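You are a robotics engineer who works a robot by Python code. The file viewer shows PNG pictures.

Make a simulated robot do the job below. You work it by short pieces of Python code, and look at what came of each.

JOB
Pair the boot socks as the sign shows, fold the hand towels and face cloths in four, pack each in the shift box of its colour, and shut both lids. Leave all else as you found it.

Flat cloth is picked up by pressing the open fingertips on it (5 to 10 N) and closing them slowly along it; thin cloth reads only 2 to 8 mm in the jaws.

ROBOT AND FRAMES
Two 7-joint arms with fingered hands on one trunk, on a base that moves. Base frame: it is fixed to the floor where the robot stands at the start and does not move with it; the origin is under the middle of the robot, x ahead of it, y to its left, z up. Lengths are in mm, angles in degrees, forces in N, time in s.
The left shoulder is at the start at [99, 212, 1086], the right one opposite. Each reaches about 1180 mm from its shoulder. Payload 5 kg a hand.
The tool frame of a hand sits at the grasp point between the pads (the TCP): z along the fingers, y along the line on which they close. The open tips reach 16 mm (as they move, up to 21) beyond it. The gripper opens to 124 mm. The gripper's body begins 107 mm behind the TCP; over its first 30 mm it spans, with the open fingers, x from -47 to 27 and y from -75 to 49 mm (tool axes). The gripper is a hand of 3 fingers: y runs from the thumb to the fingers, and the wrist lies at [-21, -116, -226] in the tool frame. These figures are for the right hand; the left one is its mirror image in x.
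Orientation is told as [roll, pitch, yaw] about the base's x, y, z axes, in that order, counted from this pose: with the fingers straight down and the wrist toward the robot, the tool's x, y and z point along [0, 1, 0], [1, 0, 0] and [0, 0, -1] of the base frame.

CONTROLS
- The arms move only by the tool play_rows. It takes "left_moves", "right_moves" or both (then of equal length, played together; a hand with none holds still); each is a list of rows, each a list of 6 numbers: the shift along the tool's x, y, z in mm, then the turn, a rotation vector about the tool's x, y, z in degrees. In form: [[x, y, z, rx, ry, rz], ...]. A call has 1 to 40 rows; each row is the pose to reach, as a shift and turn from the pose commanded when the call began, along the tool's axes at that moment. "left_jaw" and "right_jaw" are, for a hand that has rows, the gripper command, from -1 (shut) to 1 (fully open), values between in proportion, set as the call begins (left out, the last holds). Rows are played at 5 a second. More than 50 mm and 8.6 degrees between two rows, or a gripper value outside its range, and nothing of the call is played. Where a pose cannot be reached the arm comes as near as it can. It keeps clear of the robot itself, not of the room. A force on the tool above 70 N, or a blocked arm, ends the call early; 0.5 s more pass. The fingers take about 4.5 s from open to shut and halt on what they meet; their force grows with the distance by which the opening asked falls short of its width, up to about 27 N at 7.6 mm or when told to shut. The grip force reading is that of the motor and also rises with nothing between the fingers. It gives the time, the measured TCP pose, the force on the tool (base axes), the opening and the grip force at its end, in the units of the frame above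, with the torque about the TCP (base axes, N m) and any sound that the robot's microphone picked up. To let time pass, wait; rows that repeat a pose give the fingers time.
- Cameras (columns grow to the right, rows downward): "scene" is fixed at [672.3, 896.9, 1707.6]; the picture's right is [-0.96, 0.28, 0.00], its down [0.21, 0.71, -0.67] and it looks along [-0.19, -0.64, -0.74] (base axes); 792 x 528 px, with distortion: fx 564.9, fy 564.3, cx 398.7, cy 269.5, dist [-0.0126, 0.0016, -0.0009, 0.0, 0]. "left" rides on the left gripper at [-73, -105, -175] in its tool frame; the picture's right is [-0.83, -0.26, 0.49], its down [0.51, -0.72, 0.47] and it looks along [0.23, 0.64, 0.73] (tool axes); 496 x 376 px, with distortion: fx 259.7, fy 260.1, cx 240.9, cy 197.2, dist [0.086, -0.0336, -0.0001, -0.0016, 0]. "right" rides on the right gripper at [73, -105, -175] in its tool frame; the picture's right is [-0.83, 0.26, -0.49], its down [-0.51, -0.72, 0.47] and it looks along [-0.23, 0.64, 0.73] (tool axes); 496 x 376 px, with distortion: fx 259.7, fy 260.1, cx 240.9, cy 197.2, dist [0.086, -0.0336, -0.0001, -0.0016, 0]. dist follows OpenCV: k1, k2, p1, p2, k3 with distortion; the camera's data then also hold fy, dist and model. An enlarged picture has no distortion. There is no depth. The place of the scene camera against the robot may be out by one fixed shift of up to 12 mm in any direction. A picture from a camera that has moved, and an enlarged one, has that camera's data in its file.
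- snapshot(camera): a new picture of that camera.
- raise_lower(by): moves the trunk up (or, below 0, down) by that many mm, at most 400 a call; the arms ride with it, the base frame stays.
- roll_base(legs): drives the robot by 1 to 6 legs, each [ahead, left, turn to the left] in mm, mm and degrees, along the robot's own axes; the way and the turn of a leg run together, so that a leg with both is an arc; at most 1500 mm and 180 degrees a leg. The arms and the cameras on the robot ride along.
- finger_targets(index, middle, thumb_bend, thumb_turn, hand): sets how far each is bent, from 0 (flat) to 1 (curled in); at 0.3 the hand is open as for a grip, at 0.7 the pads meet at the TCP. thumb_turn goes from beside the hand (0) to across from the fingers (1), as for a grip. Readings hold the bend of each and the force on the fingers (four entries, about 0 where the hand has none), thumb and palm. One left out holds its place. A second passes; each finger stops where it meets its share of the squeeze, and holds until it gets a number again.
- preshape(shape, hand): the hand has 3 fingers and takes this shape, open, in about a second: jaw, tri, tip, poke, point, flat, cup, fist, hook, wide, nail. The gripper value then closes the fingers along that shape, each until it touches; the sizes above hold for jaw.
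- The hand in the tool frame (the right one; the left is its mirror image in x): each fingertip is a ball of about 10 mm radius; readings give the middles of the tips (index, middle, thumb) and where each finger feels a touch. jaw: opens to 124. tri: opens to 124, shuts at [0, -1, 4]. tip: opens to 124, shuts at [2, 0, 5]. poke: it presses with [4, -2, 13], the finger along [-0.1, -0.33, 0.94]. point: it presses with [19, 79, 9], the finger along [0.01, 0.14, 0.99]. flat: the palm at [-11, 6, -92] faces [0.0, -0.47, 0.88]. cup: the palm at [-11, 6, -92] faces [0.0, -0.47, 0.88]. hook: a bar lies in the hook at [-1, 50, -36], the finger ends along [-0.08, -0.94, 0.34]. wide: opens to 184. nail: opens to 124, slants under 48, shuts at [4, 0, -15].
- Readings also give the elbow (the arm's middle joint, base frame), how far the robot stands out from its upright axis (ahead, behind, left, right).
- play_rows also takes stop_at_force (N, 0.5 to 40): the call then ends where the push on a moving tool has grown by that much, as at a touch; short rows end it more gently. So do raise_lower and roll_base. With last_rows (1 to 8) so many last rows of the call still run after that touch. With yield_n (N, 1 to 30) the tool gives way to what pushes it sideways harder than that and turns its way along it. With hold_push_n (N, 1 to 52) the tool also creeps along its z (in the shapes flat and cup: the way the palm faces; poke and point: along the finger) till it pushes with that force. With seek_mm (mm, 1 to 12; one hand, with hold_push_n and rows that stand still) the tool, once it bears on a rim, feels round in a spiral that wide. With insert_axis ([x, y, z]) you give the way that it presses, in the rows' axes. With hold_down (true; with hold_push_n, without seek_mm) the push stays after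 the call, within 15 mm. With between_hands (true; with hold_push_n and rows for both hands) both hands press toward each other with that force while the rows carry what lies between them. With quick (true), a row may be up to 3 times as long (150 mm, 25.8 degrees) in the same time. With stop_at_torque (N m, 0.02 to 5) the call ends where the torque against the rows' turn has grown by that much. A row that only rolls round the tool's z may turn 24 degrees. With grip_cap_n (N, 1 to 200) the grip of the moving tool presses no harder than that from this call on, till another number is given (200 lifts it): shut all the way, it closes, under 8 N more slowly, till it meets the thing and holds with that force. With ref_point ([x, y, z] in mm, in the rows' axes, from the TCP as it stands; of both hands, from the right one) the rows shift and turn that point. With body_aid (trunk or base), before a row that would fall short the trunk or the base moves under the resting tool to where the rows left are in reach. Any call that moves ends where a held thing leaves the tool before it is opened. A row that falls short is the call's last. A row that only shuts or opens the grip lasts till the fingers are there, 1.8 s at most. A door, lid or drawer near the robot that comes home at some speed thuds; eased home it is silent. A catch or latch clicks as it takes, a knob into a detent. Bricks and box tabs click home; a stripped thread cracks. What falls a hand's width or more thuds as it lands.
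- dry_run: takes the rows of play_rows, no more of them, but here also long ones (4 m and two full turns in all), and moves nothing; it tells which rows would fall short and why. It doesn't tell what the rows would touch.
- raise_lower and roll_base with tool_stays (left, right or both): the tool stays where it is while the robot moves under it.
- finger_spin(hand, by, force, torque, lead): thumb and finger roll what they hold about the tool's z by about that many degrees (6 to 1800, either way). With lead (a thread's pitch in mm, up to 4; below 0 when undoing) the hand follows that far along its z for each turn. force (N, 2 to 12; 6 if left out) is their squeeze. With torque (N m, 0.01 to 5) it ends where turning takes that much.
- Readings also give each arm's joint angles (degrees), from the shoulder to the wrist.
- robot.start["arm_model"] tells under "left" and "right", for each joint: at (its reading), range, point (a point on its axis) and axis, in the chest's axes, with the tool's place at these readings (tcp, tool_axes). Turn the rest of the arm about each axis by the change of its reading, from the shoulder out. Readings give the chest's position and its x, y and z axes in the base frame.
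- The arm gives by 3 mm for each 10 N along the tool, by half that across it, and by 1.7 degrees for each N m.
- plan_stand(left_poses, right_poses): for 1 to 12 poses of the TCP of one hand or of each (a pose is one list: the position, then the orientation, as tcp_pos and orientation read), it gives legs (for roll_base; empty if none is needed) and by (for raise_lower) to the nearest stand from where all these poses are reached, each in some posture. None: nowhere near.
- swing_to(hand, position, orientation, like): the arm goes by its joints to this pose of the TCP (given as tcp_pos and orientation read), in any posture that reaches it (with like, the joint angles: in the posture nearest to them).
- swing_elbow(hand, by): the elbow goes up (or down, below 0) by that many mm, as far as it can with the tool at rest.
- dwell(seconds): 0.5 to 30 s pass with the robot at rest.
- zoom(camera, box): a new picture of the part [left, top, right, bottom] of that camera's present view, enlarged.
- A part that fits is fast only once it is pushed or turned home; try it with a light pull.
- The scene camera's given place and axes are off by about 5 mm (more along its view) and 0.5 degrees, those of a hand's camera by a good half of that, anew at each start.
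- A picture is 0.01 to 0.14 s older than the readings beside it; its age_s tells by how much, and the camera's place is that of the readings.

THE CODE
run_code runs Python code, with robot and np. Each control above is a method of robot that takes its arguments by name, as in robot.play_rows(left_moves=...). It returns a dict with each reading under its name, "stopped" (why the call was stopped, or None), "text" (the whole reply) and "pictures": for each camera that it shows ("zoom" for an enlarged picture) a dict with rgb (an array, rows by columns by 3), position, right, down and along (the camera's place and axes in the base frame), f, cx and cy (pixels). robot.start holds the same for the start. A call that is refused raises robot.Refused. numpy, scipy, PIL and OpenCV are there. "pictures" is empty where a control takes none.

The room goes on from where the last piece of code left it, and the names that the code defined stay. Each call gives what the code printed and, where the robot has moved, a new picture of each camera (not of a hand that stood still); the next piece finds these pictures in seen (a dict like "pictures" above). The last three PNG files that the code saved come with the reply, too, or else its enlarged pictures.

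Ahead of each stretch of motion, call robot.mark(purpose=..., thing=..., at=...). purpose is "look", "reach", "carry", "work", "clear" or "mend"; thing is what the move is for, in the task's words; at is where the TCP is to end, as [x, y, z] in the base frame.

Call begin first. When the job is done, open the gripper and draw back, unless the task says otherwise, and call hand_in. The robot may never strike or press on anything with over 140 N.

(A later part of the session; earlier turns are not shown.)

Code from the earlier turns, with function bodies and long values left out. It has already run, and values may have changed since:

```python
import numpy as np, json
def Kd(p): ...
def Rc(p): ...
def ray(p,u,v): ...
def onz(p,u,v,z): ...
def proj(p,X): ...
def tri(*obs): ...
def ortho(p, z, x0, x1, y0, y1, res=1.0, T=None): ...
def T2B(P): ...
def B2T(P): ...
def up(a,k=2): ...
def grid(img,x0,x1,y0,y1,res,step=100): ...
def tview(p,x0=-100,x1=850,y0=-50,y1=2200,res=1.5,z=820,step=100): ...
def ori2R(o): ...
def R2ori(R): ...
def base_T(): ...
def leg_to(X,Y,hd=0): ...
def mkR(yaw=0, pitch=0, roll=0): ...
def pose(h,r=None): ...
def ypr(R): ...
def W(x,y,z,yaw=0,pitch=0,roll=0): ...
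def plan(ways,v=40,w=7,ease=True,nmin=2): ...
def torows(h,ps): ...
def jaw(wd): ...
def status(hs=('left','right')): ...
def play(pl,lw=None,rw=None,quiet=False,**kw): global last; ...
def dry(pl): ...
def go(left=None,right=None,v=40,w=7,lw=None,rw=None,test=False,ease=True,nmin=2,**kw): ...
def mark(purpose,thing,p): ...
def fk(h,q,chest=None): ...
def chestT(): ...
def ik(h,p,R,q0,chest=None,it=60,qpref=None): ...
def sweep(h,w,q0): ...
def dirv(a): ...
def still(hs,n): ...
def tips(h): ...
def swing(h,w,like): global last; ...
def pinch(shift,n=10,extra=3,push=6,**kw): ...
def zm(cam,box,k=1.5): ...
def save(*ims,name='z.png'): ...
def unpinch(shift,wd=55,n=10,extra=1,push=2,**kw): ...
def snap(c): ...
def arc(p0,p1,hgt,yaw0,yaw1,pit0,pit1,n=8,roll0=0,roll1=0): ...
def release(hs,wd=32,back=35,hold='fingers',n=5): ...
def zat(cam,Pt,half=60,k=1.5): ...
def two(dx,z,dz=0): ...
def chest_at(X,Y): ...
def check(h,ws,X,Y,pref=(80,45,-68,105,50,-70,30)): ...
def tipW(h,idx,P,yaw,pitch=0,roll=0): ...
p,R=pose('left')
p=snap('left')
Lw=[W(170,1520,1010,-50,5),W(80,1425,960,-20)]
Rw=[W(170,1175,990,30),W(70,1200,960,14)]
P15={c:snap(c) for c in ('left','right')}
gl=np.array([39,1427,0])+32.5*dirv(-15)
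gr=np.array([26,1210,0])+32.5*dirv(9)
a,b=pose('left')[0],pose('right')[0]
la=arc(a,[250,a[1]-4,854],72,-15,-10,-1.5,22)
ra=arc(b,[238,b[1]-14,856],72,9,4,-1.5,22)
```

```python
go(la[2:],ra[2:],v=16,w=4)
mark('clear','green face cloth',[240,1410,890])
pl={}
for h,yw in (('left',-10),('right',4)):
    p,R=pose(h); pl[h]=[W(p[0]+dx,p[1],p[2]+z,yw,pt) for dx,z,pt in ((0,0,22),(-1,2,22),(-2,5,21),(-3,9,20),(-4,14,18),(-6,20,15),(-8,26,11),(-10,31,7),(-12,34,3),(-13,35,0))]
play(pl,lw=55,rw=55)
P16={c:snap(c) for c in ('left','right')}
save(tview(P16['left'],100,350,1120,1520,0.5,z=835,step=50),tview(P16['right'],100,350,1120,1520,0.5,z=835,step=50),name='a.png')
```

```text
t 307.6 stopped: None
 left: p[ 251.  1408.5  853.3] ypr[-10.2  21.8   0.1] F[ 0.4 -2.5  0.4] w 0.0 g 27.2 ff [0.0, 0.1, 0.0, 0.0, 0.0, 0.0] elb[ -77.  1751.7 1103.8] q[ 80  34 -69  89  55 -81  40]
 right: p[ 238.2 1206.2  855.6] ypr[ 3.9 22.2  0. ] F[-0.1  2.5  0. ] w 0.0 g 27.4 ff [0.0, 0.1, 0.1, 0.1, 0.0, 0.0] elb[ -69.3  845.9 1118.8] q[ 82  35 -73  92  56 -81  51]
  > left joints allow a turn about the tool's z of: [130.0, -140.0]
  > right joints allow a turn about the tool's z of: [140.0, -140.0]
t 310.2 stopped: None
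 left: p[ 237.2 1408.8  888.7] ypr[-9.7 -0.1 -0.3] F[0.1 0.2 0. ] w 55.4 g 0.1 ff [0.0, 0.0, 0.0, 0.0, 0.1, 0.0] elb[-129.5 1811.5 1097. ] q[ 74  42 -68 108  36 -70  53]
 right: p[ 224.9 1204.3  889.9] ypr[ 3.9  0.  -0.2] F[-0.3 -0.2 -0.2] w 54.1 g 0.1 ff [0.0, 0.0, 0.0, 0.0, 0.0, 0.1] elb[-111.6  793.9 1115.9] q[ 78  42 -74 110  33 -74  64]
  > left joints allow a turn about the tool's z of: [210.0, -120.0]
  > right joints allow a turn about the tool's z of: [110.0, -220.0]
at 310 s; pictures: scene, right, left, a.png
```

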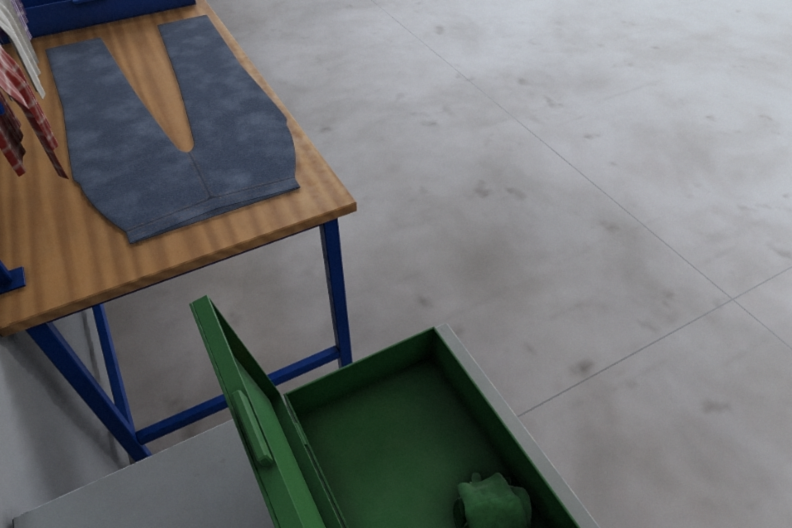

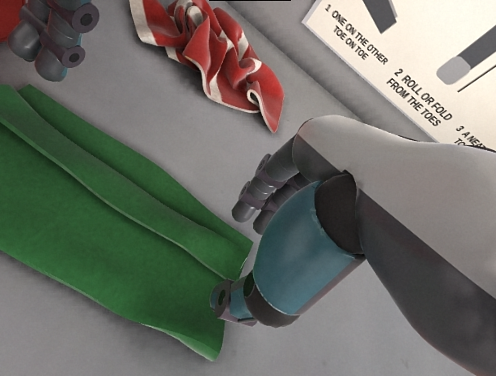

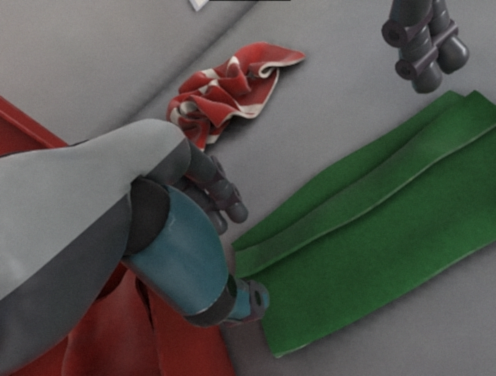

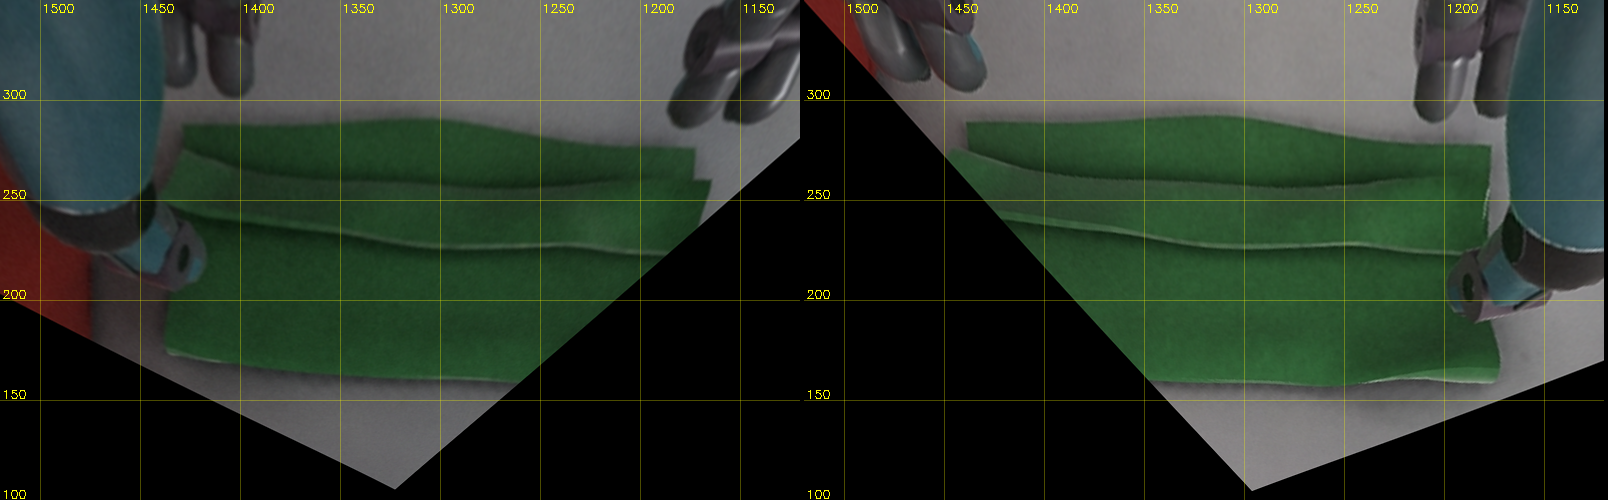

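```python
xl,yl,xr,yr=207,1398,195,1222
mark('work','flip the hem of the green face cloth flat',tipW('left',2,[xl+85,yl-4,850],-10,-15)[0])
prof=[(-3,0,12,-12),(2,0,0,-15),(40,-2,0,-15),(62,-3,5,-15),(82,-4,10,-15),(92,-4,45,-12)]
go([tipW('left',2,[xl+dx,yl+dy,843+dz],-10,pt) for dx,dy,dz,pt in prof],[tipW('right',2,[xr+dx,yr+dy,845+dz],4,pt) for dx,dy,dz,pt in prof],v=14,w=5,quiet=True)
mark('reach','right end of the folded green face cloth',[226,1205,842])
go([W(305,1420,960,-28,-5),W(270,1450,1010,-50,0)],[W(300,1180,935,42,-5),W(262,1150,945,86,0)],v=30,rw=45)
P17={c:snap(c) for c in ('left','right')}
save(tview(P17['left'],100,400,1100,1500,0.5,z=832,step=50),tview(P17['right'],100,400,1100,1500,0.5,z=832,step=50),name='a.png')
```

```text
t 316.6 stopped: None
 left: p[ 271.2 1450.5 1010.5] ypr[-50.2  -0.1  -0.4] F[ 0.3  0.  -0.3] w 55.4 g 0.0 ff [0.0, 0.1, 0.1, 0.1, 0.0, 0.1] elb[-115.5 1847.5 1193.1] q[ 89  48 -69  98  80 -60  -5]
 right: p[ 262.  1150.2  946.1] ypr[85.9  0.   0.1] F[0.2 0.3 0.1] w 46.2 g 0.1 ff [0.0, 0.0, 0.1, 0.0, 0.0, 0.1] elb[ -88.7  780.4 1192. ] q[ 91  44 -76  85 105 -64 -54]
  > left joints allow a turn about the tool's z of: [160.0, -170.0]
  > right joints allow a turn about the tool's z of: [200.0, -130.0]
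at 317 s; pictures: scene, right, left, a.png
```

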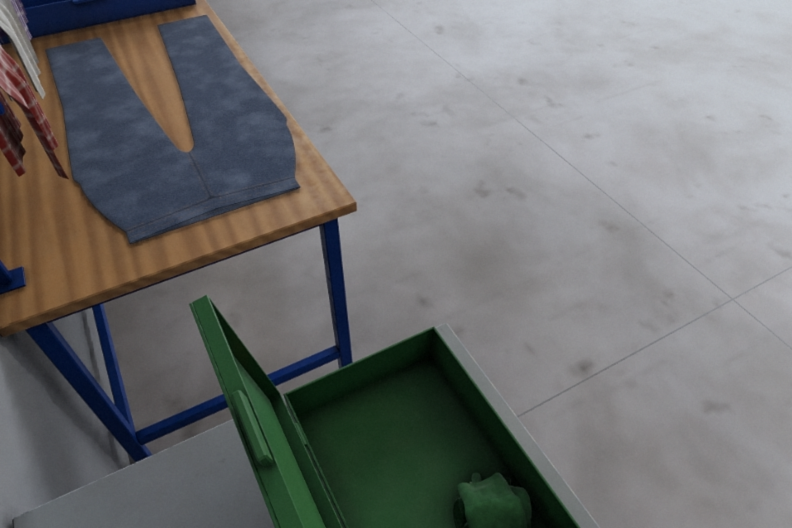

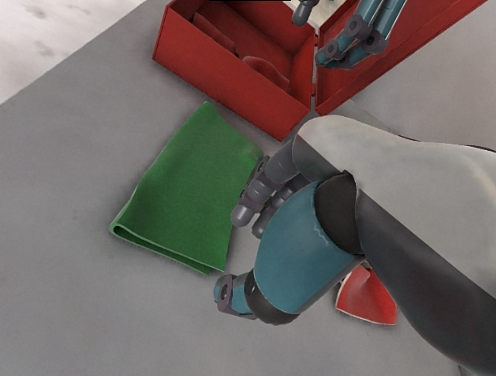

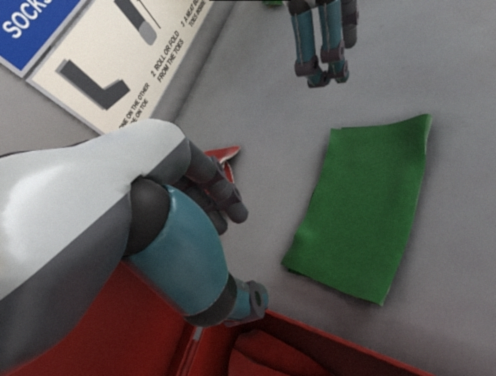

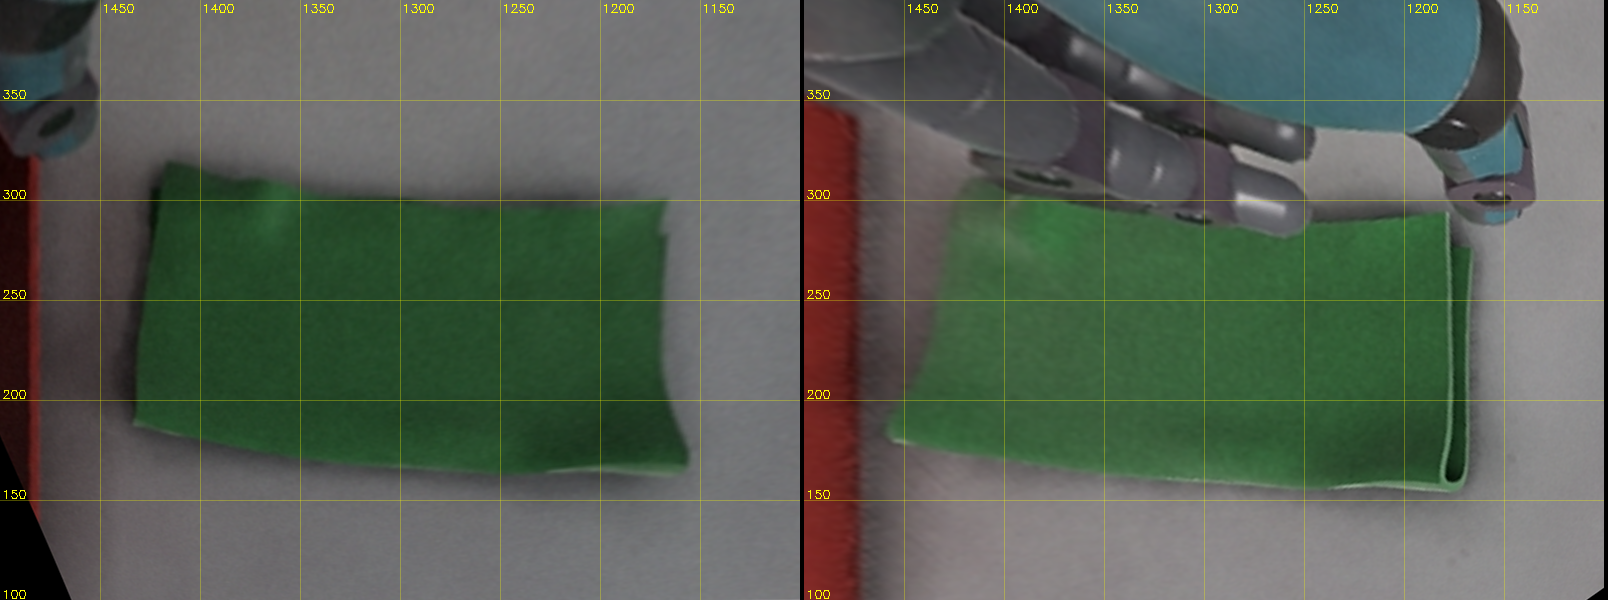

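```python
g=np.array([222,1176,0])+32.5*dirv(86)
go(right=[W(230,1197,885,86,-1),W(*g[:2],845,86,-1.5)],v=25,quiet=True)
play(still(['right'],5),hold_push_n=7,quiet=True)
mark('work','pinch the end of the green face cloth',[*g[:2],840])
pinch({'right':20},n=8,extra=3,push=7)
p0=pose('right')[0]; q_=p0-130*dirv(86)
mark('work','draw the green face cloth clear of the box',[q_[0],q_[1],857])
go(right=[W(p0[0]-1,p0[1]-12,855,86,-1),W(q_[0],q_[1],859,86,0)],v=20)
P17={c:snap(c) for c in ('left','right')}
save(tview(P17['left'],100,400,1000,1400,0.5,z=832,step=50),tview(P17['right'],100,400,1000,1400,0.5,z=832,step=50),name='a.png')
```

```text
t 322.5 stopped: None
 right: p[ 225.1 1228.2  841.4] ypr[85.7 -1.3 -0.3] F[-0.8 -0.2  7.6] w 2.0 g 27.1 ff [0.0, 0.0, 0.0, 0.0, 0.0, 0.0] elb[ -83.3  810.  1141. ] q[ 84  40 -80  87  99 -53 -50]
  > left_mean force: [0.38, 0.14, -0.11]
  > right_mean force: [-0.47, -0.29, 6.78]
  > right joints allow a turn about the tool's z of: [190.0, -140.0]
t 324.8 stopped: None
 right: p[ 216.3 1098.3  855.6] ypr[86.3 -0.2  0.5] F[-0.3  0.8  0.4] w 0.0 g 27.2 ff [0.0, 0.1, 0.1, 0.1, 0.1, 0.0] elb[-134.5  745.5 1162.8] q[ 84  50 -78  88 106 -59 -61]
  > right joints allow a turn about the tool's z of: [200.0, -130.0]
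at 325 s; pictures: scene, right, a.png
```

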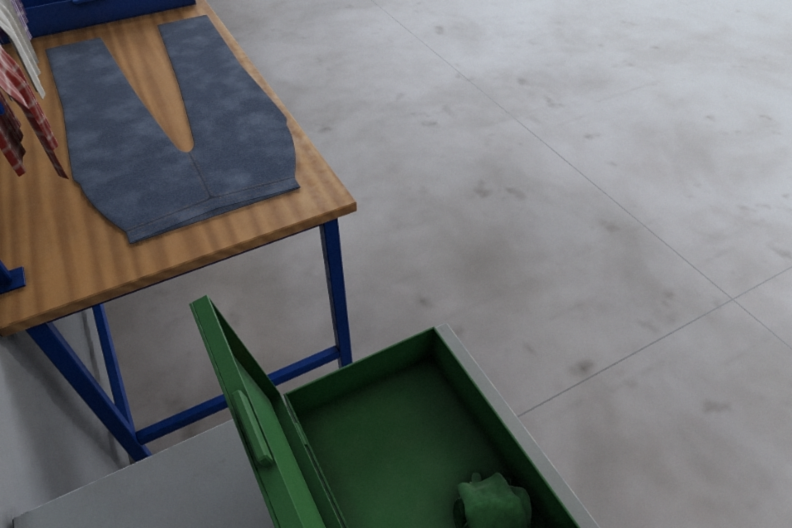

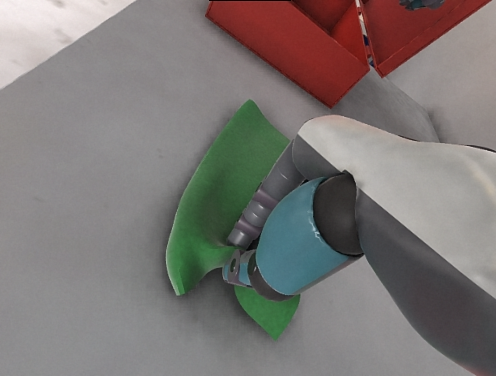

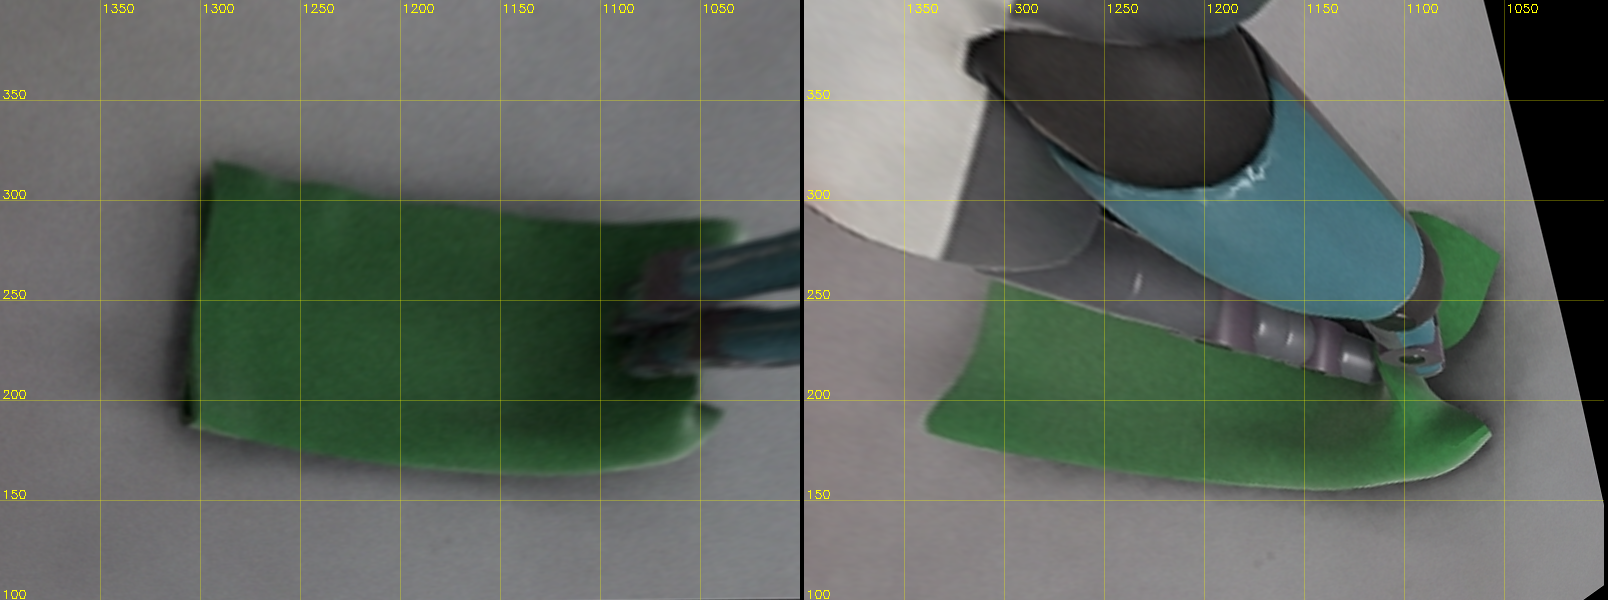

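```python
p0=pose('right')[0]; p1=np.array([240,1256,864])
wa=arc(p0,p1,62,86,83,0,30)
mark('work','fold the green face cloth in four',p1)
go(right=wa,v=15,w=4)
z1=zat('left',[240,1250,850],90)
p,R=pose('right')
mark('clear','green face cloth',[238,1236,915])
play({'right':[(p+[0,-y,z],R) for y,z in ((2,1),(5,3),(8,6),(11,10),(13,15),(15,22),(17,32),(19,44),(20,52))]},rw=50)
P17={c:snap(c) for c in ('left','right')}
save(tview(P17['left'],100,400,1050,1400,0.5,z=842,step=50),tview(P17['right'],100,400,1050,1400,0.5,z=842,step=50),name='a.png')
save(z1,zat('left',[240,1250,850],90))
```

```text
t 328.6 stopped: None
 right: p[ 240.3 1255.8  862.9] ypr[82.7 30.  -0.4] F[0.1 0.4 0.2] w 0.0 g 27.2 ff [0.0, 0.0, 0.0, 0.0, 0.0, 0.0] elb[  -1.7  920.2 1198.9] q[ 97  25 -92  81  82 -74 -26]
  > right joints allow a turn about the tool's z of: [150.0, -90.0]
t 330.8 stopped: None
 right: p[ 240.5 1235.5  915.4] ypr[82.6 30.1 -0.4] F[-0.1  0.2 -0.7] w 51.8 g 0.3 ff [0.1, 0.0, 0.0, 0.0, 0.0, 0.1] elb[  -6.7  897.5 1221.8] q[ 99  28 -90  84  83 -78 -26]
  > right joints allow a turn about the tool's z of: [160.0, -100.0]
at 331 s; pictures: scene, right, a.png, z.png
```

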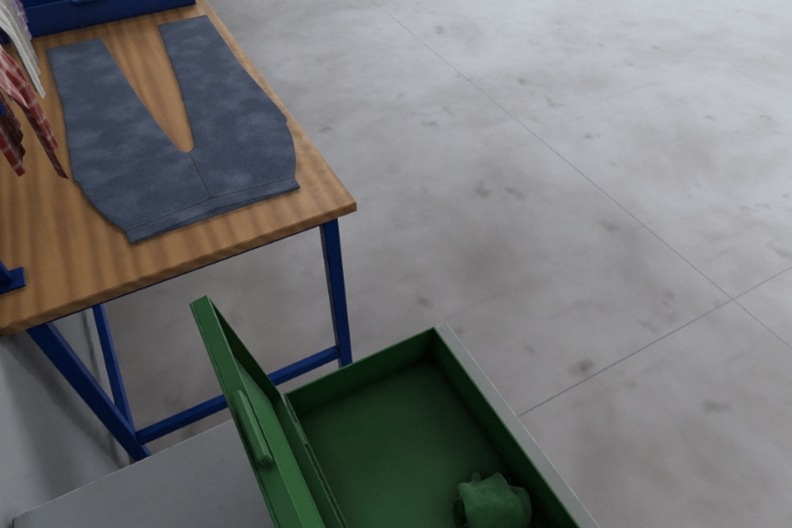

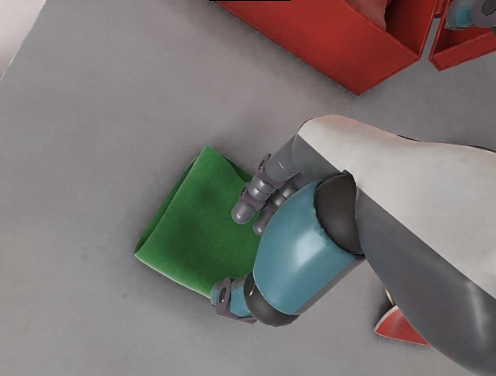

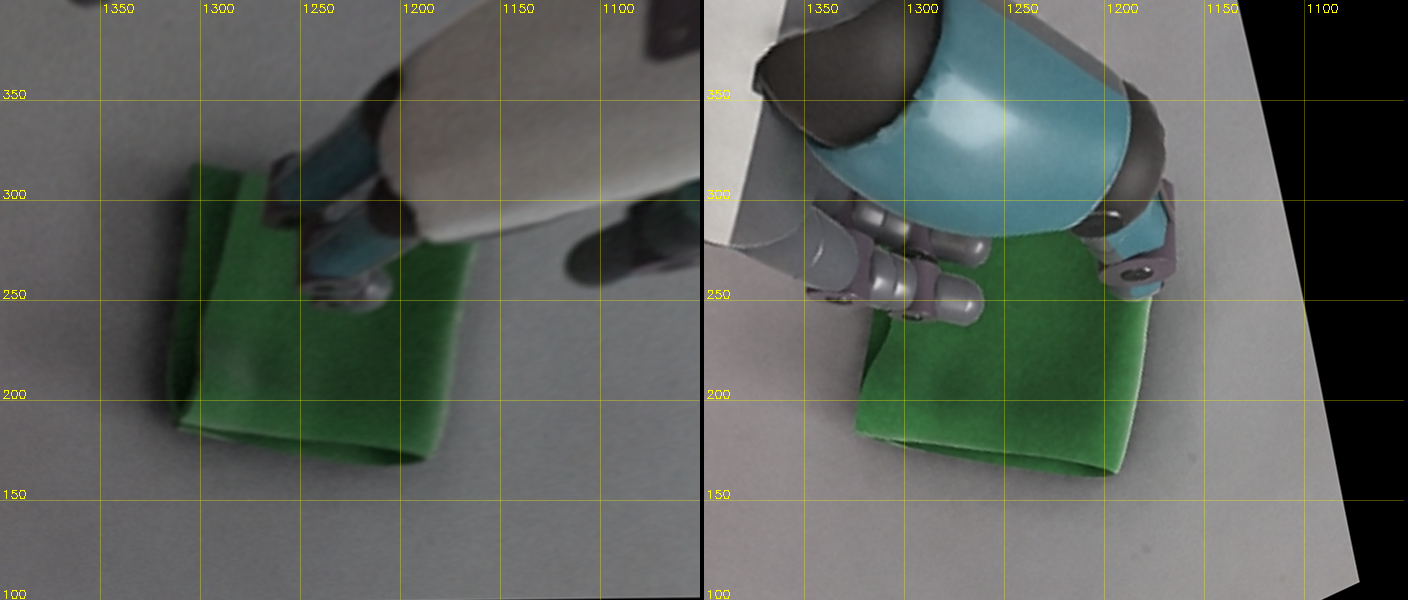

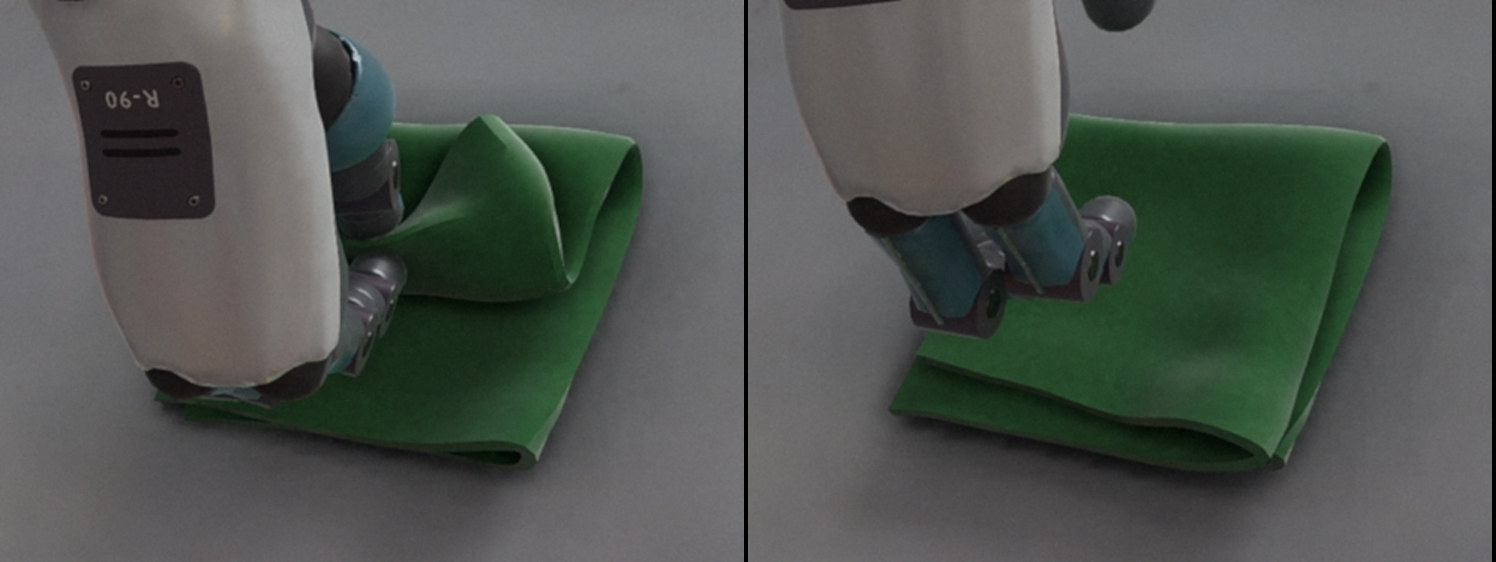

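```python
mark('reach','folded green face cloth',[233,1199,848])
R=mkR(81,-18); tcp=np.array([228,1167,834.5])-R@np.array([0,-35,3.])
go(right=[W(tcp[0]+1,tcp[1]+3,900,82,0),W(*tcp[:2],872,81,-14),W(*tcp[:2],tcp[2]+3,81,-18)],v=20,w=6,rw=50,quiet=True)
play(still(['right'],4),hold_push_n=3)
print(tips('right'))
mark('work','pinch the folded green face cloth',[235,1215,846])
pinch({'right':16*dirv(81)},n=8,extra=3,push=4)
p0=pose('right')[0]
mark('carry','folded green face cloth to the green box',[258,305,858])
go(right=[W(p0[0]+1,p0[1]+10,882,81,-18),W(p0[0]+4,p0[1]+30,917,81,-18)],v=14)
save(zm('right',[110,170,330,350]),zat('left',[240,1245,870],90))
```

```text
t 334.6 stopped: None
 right: p[ 233.6 1200.1  847.9] ypr[ 81.  -17.4   0.1] F[-1.1 -1.1  4.5] w 52.1 g 0.0 ff [0.0, 0.1, 0.1, 0.0, 4.4, 0.0] elb[-134.4  777.5 1103. ] q[ 74  45 -69  86 114 -48 -65]
  > left_mean force: [0.42, -0.18, -0.13]
  > right_mean force: [-0.23, 0.02, 1.61]
  > right_touch: [-, -, [5.8, -40.9, 15.9]]
  > right joints allow a turn about the tool's z of: [30.0, -130.0]
[[ 231.5 1235.4  854.8]
 [ 253.3 1231.8  854.1]
 [ 228.5 1167.3  833.9]]
t 337.2 stopped: None
 right: p[ 236.1 1217.7  846.2] ypr[ 81.1 -17.8   0.1] F[0.3 0.9 5.4] w 10.6 g 26.8 ff [0.0, 0.1, 0.1, 0.0, 0.1, 0.0] elb[-128.3  787.2 1098.1] q[ 74  43 -69  85 113 -47 -64]
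  > left_mean force: [0.11, -0.06, -0.05]
  > right_mean force: [-0.14, 1.25, 4.52]
  > right joints allow a turn about the tool's z of: [30.0, -130.0]
t 338.9 stopped: None
 right: p[ 240.2 1247.6  914.8] ypr[ 81.1 -18.1   0. ] F[-0.5  0.6 -1. ] w 6.3 g 26.6 ff [0.0, 0.0, 0.1, 0.1, 0.1, 0.0] elb[-110.7  788.6 1125.2] q[ 80  43 -70  90 111 -48 -56]
  > right joints allow a turn about the tool's z of: [30.0, -140.0]
at 339 s; pictures: scene, right, z.png
```

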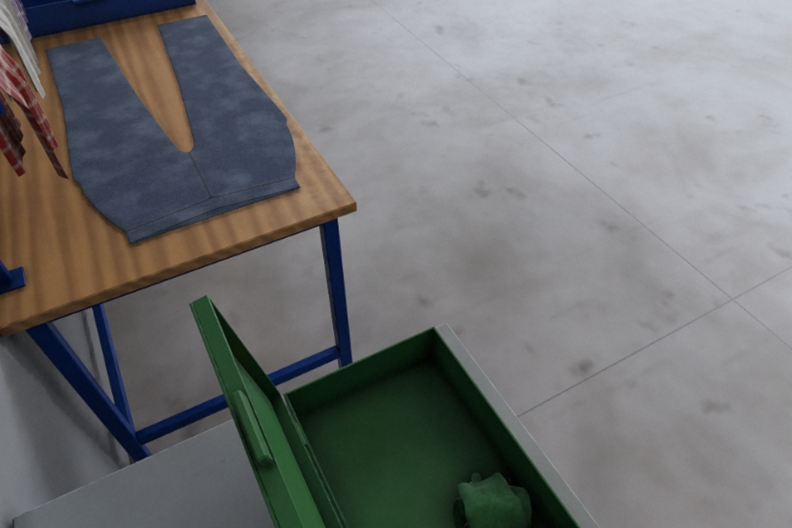

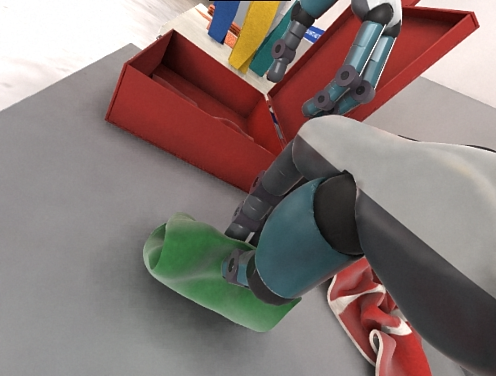

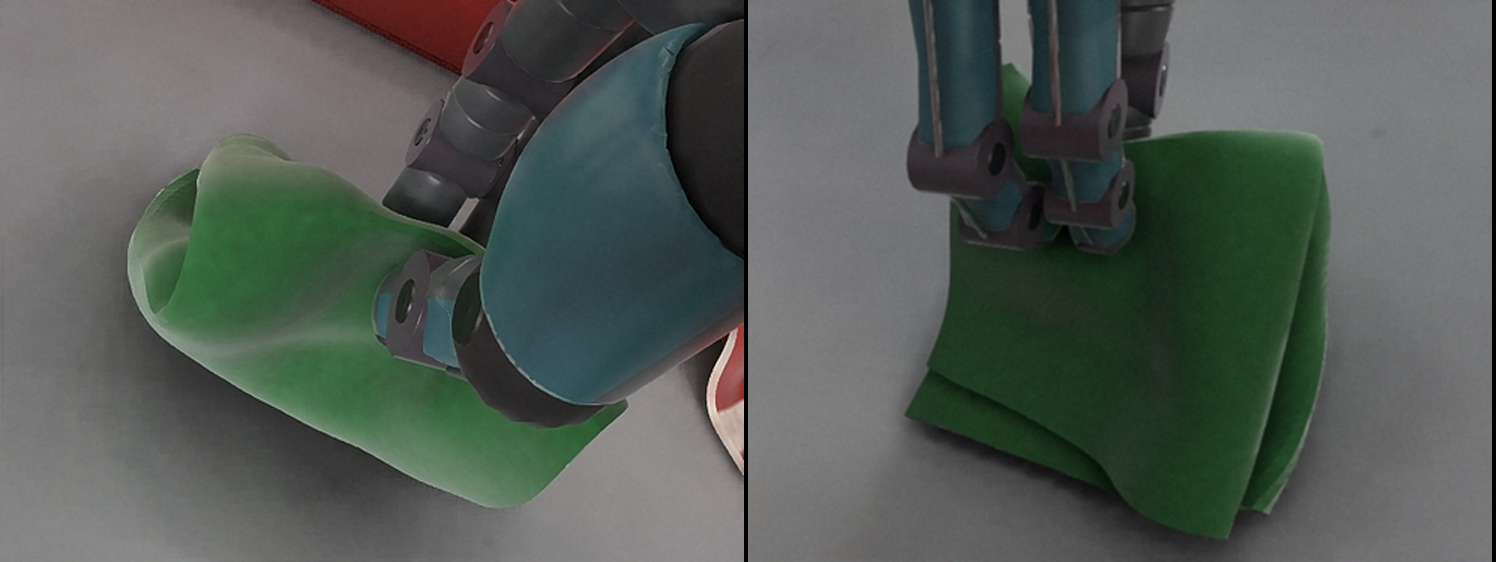

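```python
go(right=[W(236,1255,965,84,-18),W(195,1210,1055,88,-15)],v=28,quiet=True)
last=robot.roll_base(legs=[leg_to(-440,660)]); status(); print(base_T())
wr=[W(250,450,1060,89,-15),W(255,365,1045,89,-15)]
r=go(right=wr+[W(256,388,930,90,-26),W(256,305,858,90,-18)],test=True)
go(right=wr,v=28)
p=snap('right')
save(tview(p,0,450,200,650,0.6,z=915,step=50),tview(p,0,450,200,650,0.6,z=826,step=50),name='a.png')
```

```text
t 347.6 stopped: None
 left: p[ 323.8  817.3 1010.9] ypr[-49.9   0.   -0.4] F[ 0.2 -0.  -0.1] w 55.4 g 0.0 ff [0.0, 0.0, 0.1, 0.0, 0.0, 0.0] elb[ -64.  1213.3 1193.1] q[ 89  48 -69  98  80 -60  -4]
 right: p[ 248.7  577.3 1055.1] ypr[ 88.  -14.9   0.1] F[-0.2  0.3 -0.5] w 5.9 g 26.3 ff [0.1, 0.1, 0.0, 0.0, 0.0, 0.0] elb[ -64.   113.7 1193.2] q[ 88  50 -67  99 114 -60 -50]
(array([-438.5,  663.6]), 0.6500000000000004)
dry 13 rows: every row is in reach
right fingertips at the last pose, as now bent (base frame): [[578.0, 658.0, 857.0], [599.0, 660.0, 856.0], [589.0, 633.0, 850.0]]
t 350.2 stopped: None
 right: p[ 255.5  364.8 1044.8] ypr[ 89.  -15.1  -0.1] F[-0.2  0.8 -0.5] w 5.9 g 27.1 ff [0.0, 0.1, 0.0, 0.1, 0.0, 0.1] elb[-144.8   49.4 1206.9] q[ 84  62 -61  88 126 -74 -71]
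  > right joints allow a turn about the tool's z of: [220.0, -120.0]
at 350 s; pictures: scene, right, left, a.png
```

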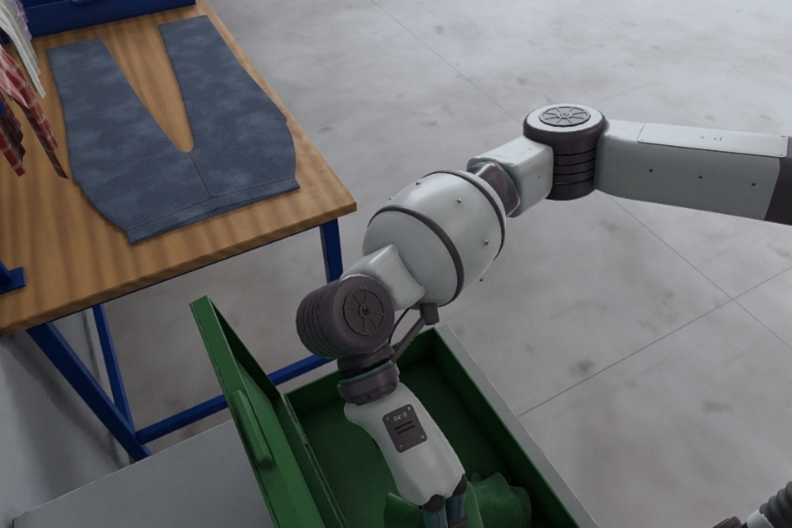

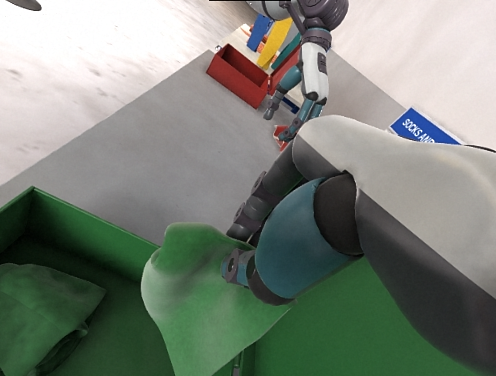

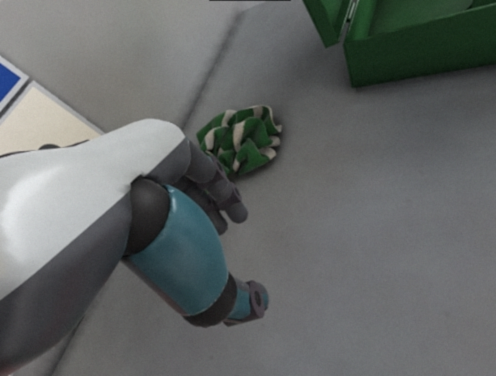

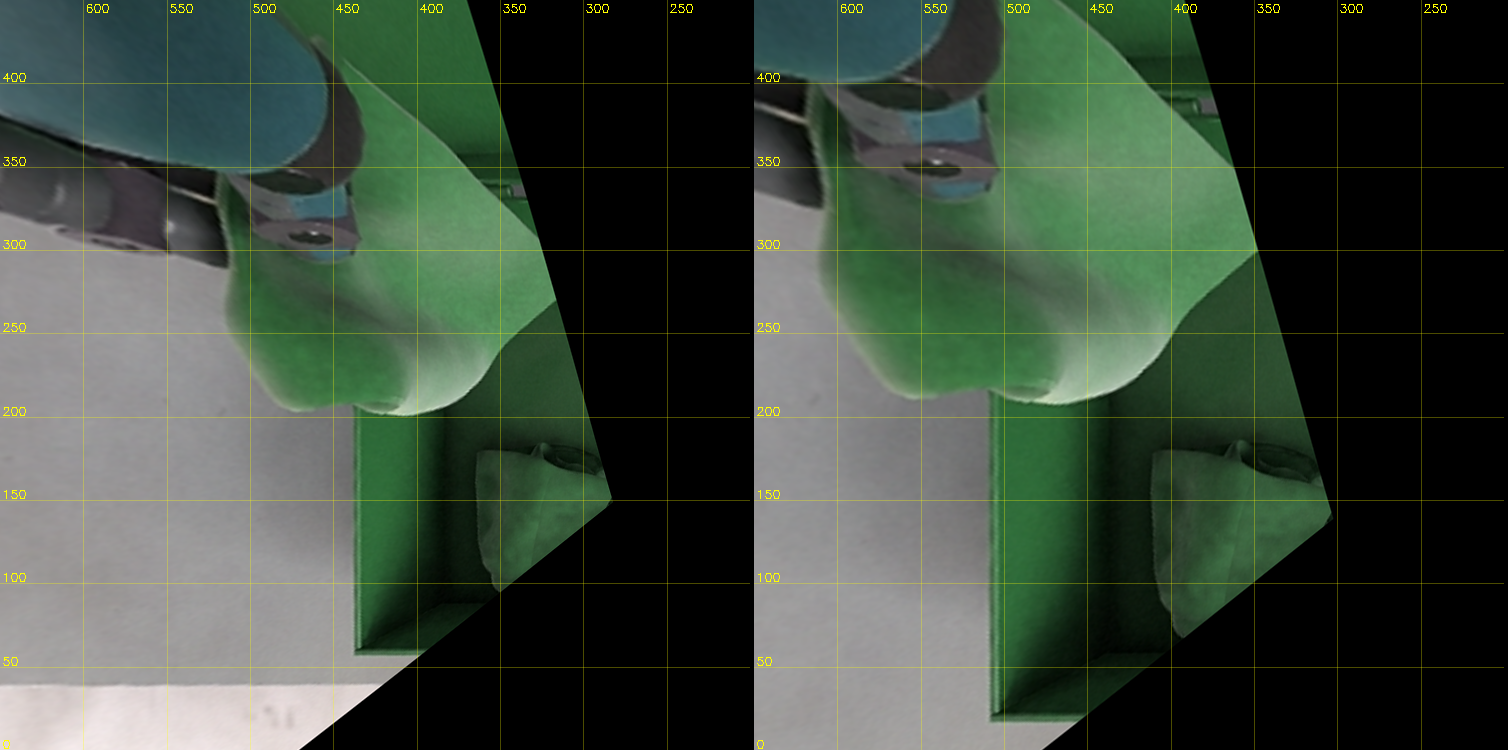

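```python
go(right=[W(256,378,1000,90,-20),W(257,390,955,90,-27)],v=18,w=4)
save(zm('scene',[330,400,520,528],1.0),zm('right',[90,180,330,376]))
```

```text
t 352.5 stopped: None
 right: p[256.7 390.8 954.8] ypr[ 90.1 -26.7   0.2] F[-0.2  0.2 -0.2] w 5.9 g 26.8 ff [0.1, 0.0, 0.0, 0.0, 0.0, 0.1] elb[-146.1   67.1 1149.1] q[ 73  58 -59  82 135 -70 -85]
  > right joints allow a turn about the tool's z of: [60.0, -110.0]
at 353 s; pictures: scene, right, z.png
```

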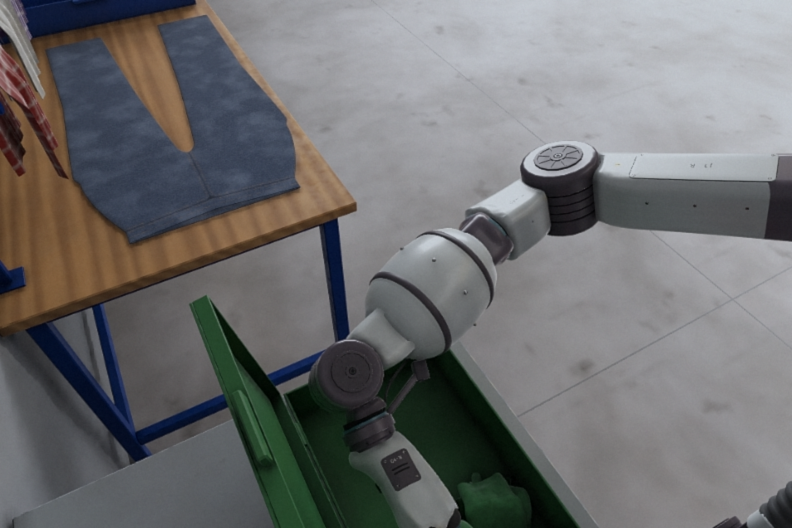

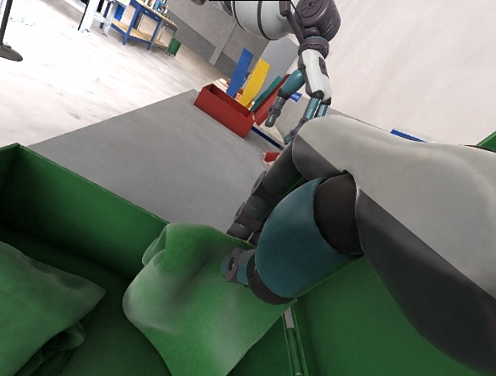

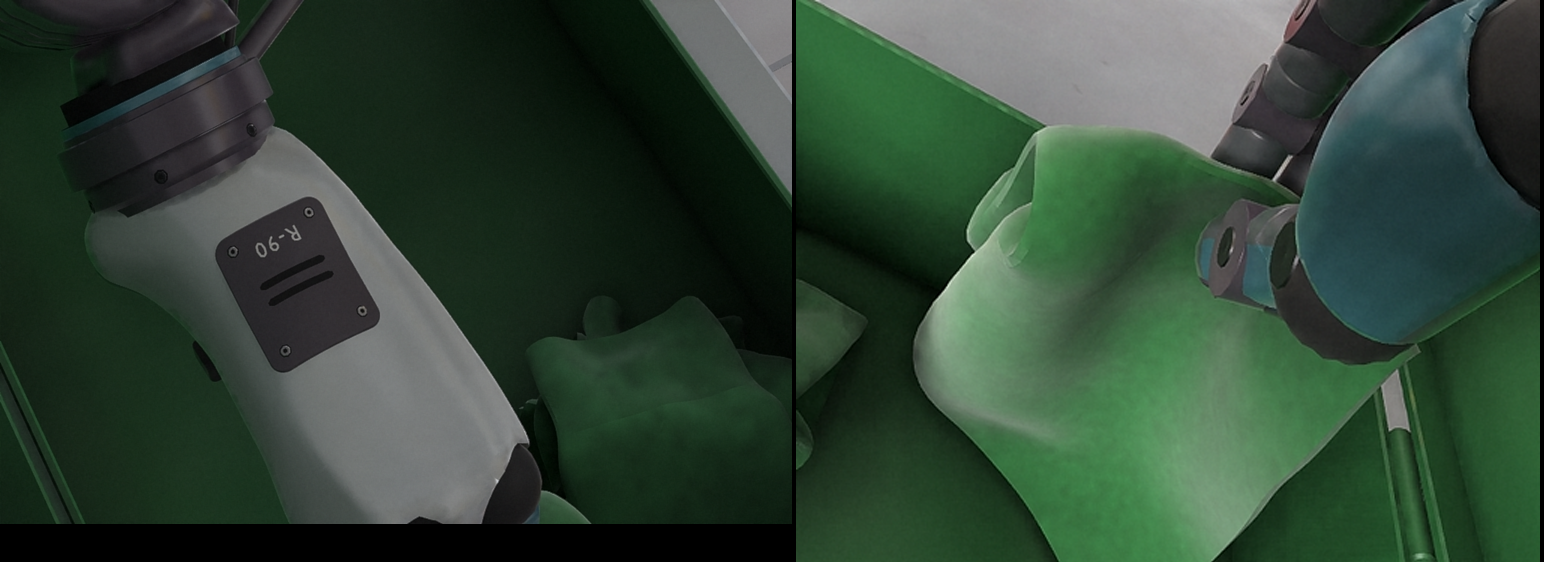

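```python
p=snap('right')
for uv in [(172,375),(222,375),(123,303),(292,305)]:
    print(uv,[B2T(onz(p,*uv,z)) for z in (828,860,890,920)])
save(zm('left',[300,0,496,120],2))
```

```text
(172, 375) [array([267.2, 363.5, 828. ]), array([256.1, 344. , 860. ]), array([245.6, 325.7, 890. ]), array([235.2, 307.5, 920. ])]
(222, 375) [array([317.5, 380.4, 828. ]), array([299.6, 358.6, 860. ]), array([282.8, 338.2, 890. ]), array([266.1, 317.8, 920. ])]
(123, 303) [array([200.2, 407.6, 828. ]), array([198.1, 382.1, 860. ]), array([196.1, 358.3, 890. ]), array([194.1, 334.5, 920. ])]
(292, 305) [array([434.7, 524.8, 828. ]), array([401. , 483.6, 860. ]), array([369.5, 445. , 890. ]), array([337.9, 406.4, 920. ])]
at 353 s; pictures: z.png
```

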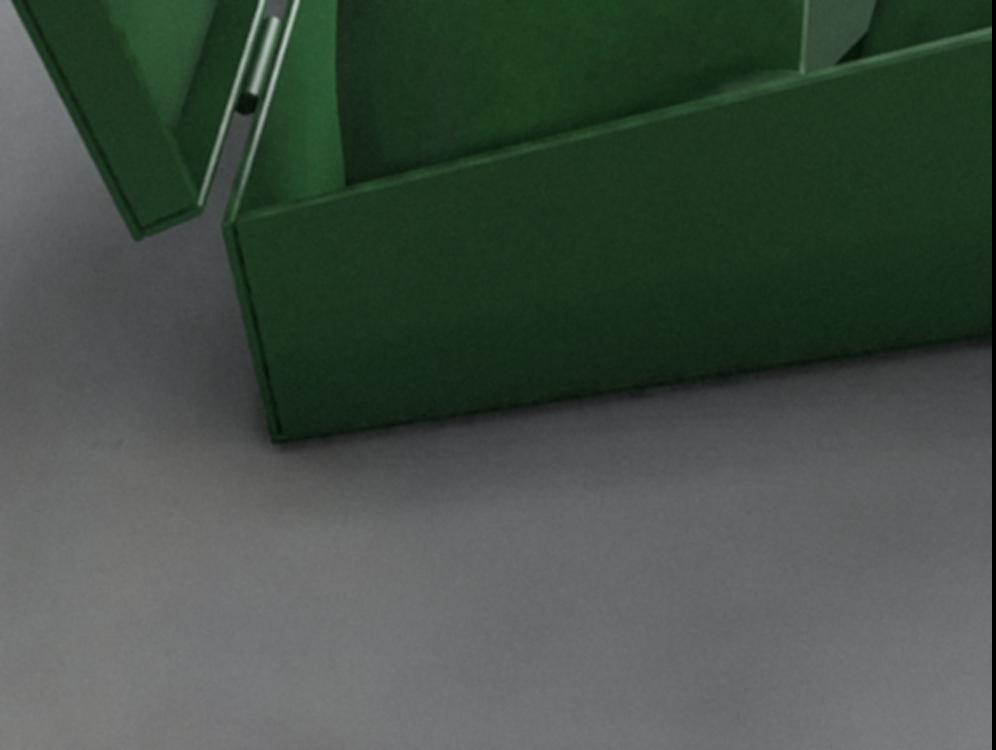

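```python
go(right=[W(255,408,950,90,-28),W(255,403,932,90,-28),W(255,378,918,90,-28),W(255,340,905,90,-28)],v=11,w=4)
save(zm('scene',[330,400,520,528],1.0),zm('right',[90,180,330,376]))
```

```text
t 355.7 stopped: None
 right: p[254.4 339.6 904.6] ypr[ 89.8 -28.3   0.1] F[-0.1  0.3 -0.6] w 5.9 g 27.3 ff [0.0, 0.0, 0.0, 0.1, 0.0, 0.0] elb[-153.9   67.8 1135.9] q[ 70  58 -59  74 138 -74 -94]
  > right joints allow a turn about the tool's z of: [60.0, -100.0]
at 356 s; pictures: scene, right, z.png
```

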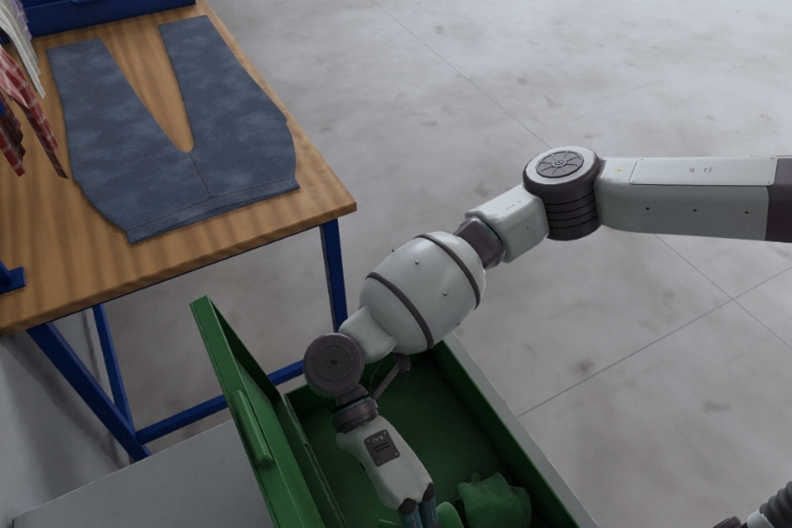

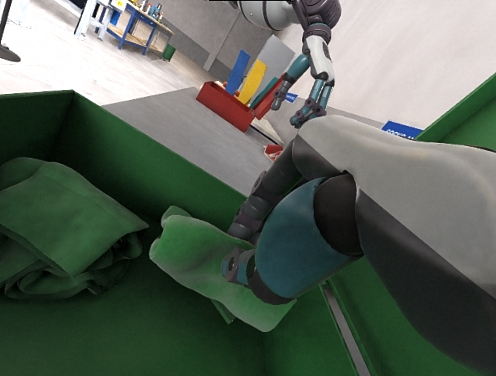

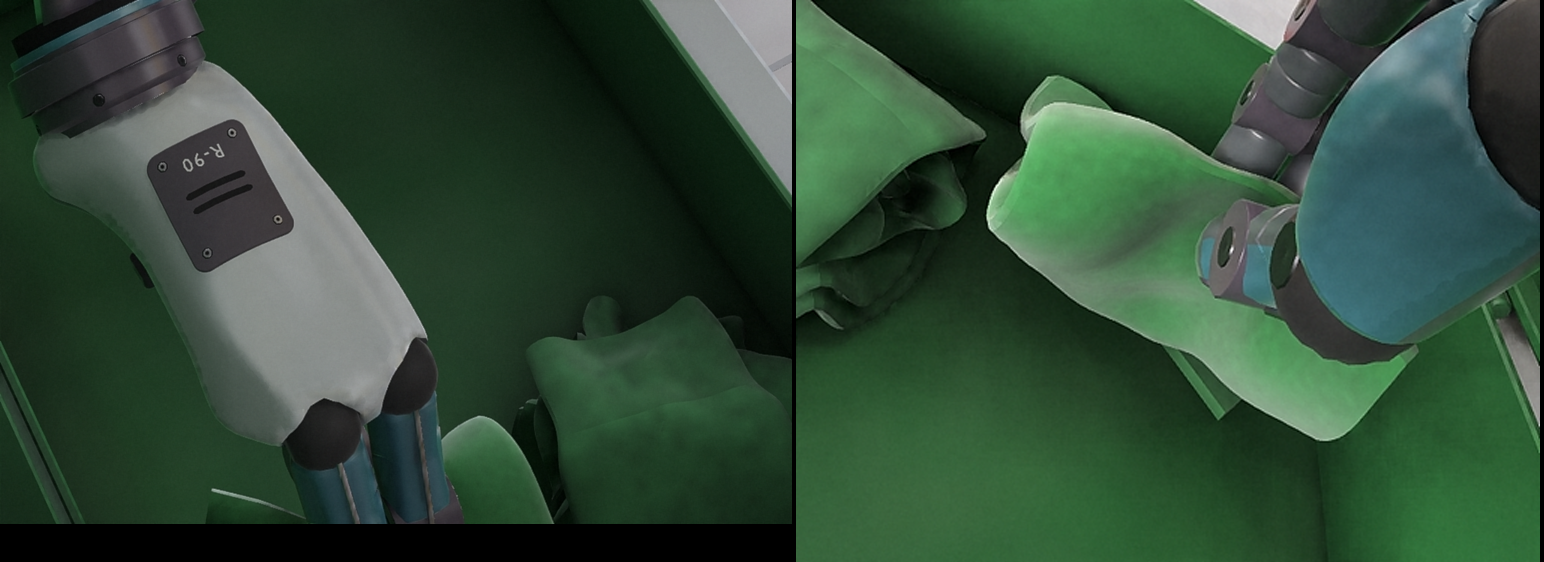

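```python
p=snap('right'); print(B2T(onz(p,228,325,830)),B2T(onz(p,172,207,835)))
go(right=[W(255,310,888,90,-24),W(255,297,862,90,-18)],v=11,w=4,quiet=True)
p,R=pose('right')
mark('clear','folded green face cloth in the green box',[245,285,1010])
play({'right':[(p+[0,-y,z],R) for y,z in ((3,0),(6,0),(9,1),(12,2),(15,4),(18,8),(21,14),(23,24),(24,40))]},rw=55,quiet=True)
go(right=[W(252,272,950,90,-8),W(245,285,1010,80,10)],v=28)
p=snap('right')
save(tview(p,50,400,150,500,0.5,z=845,step=50),zat('right',[255,335,845],80),name='a.png')
```

```text
[288.3 339.4 830. ] [192.5 468.9 835. ]
t 361.8 stopped: None
 right: p[ 245.1  285.  1010. ] ypr[80.  10.  -0.3] F[ 0.3 -0.1 -0.5] w 55.4 g 0.1 ff [0.1, 0.0, 0.0, 0.0, 0.0, 0.1] elb[-155.8   36.5 1234.9] q[ 90  65 -68  94 103 -77 -55]
  > right joints allow a turn about the tool's z of: [200.0, -130.0]
at 362 s; pictures: scene, right, a.png
```

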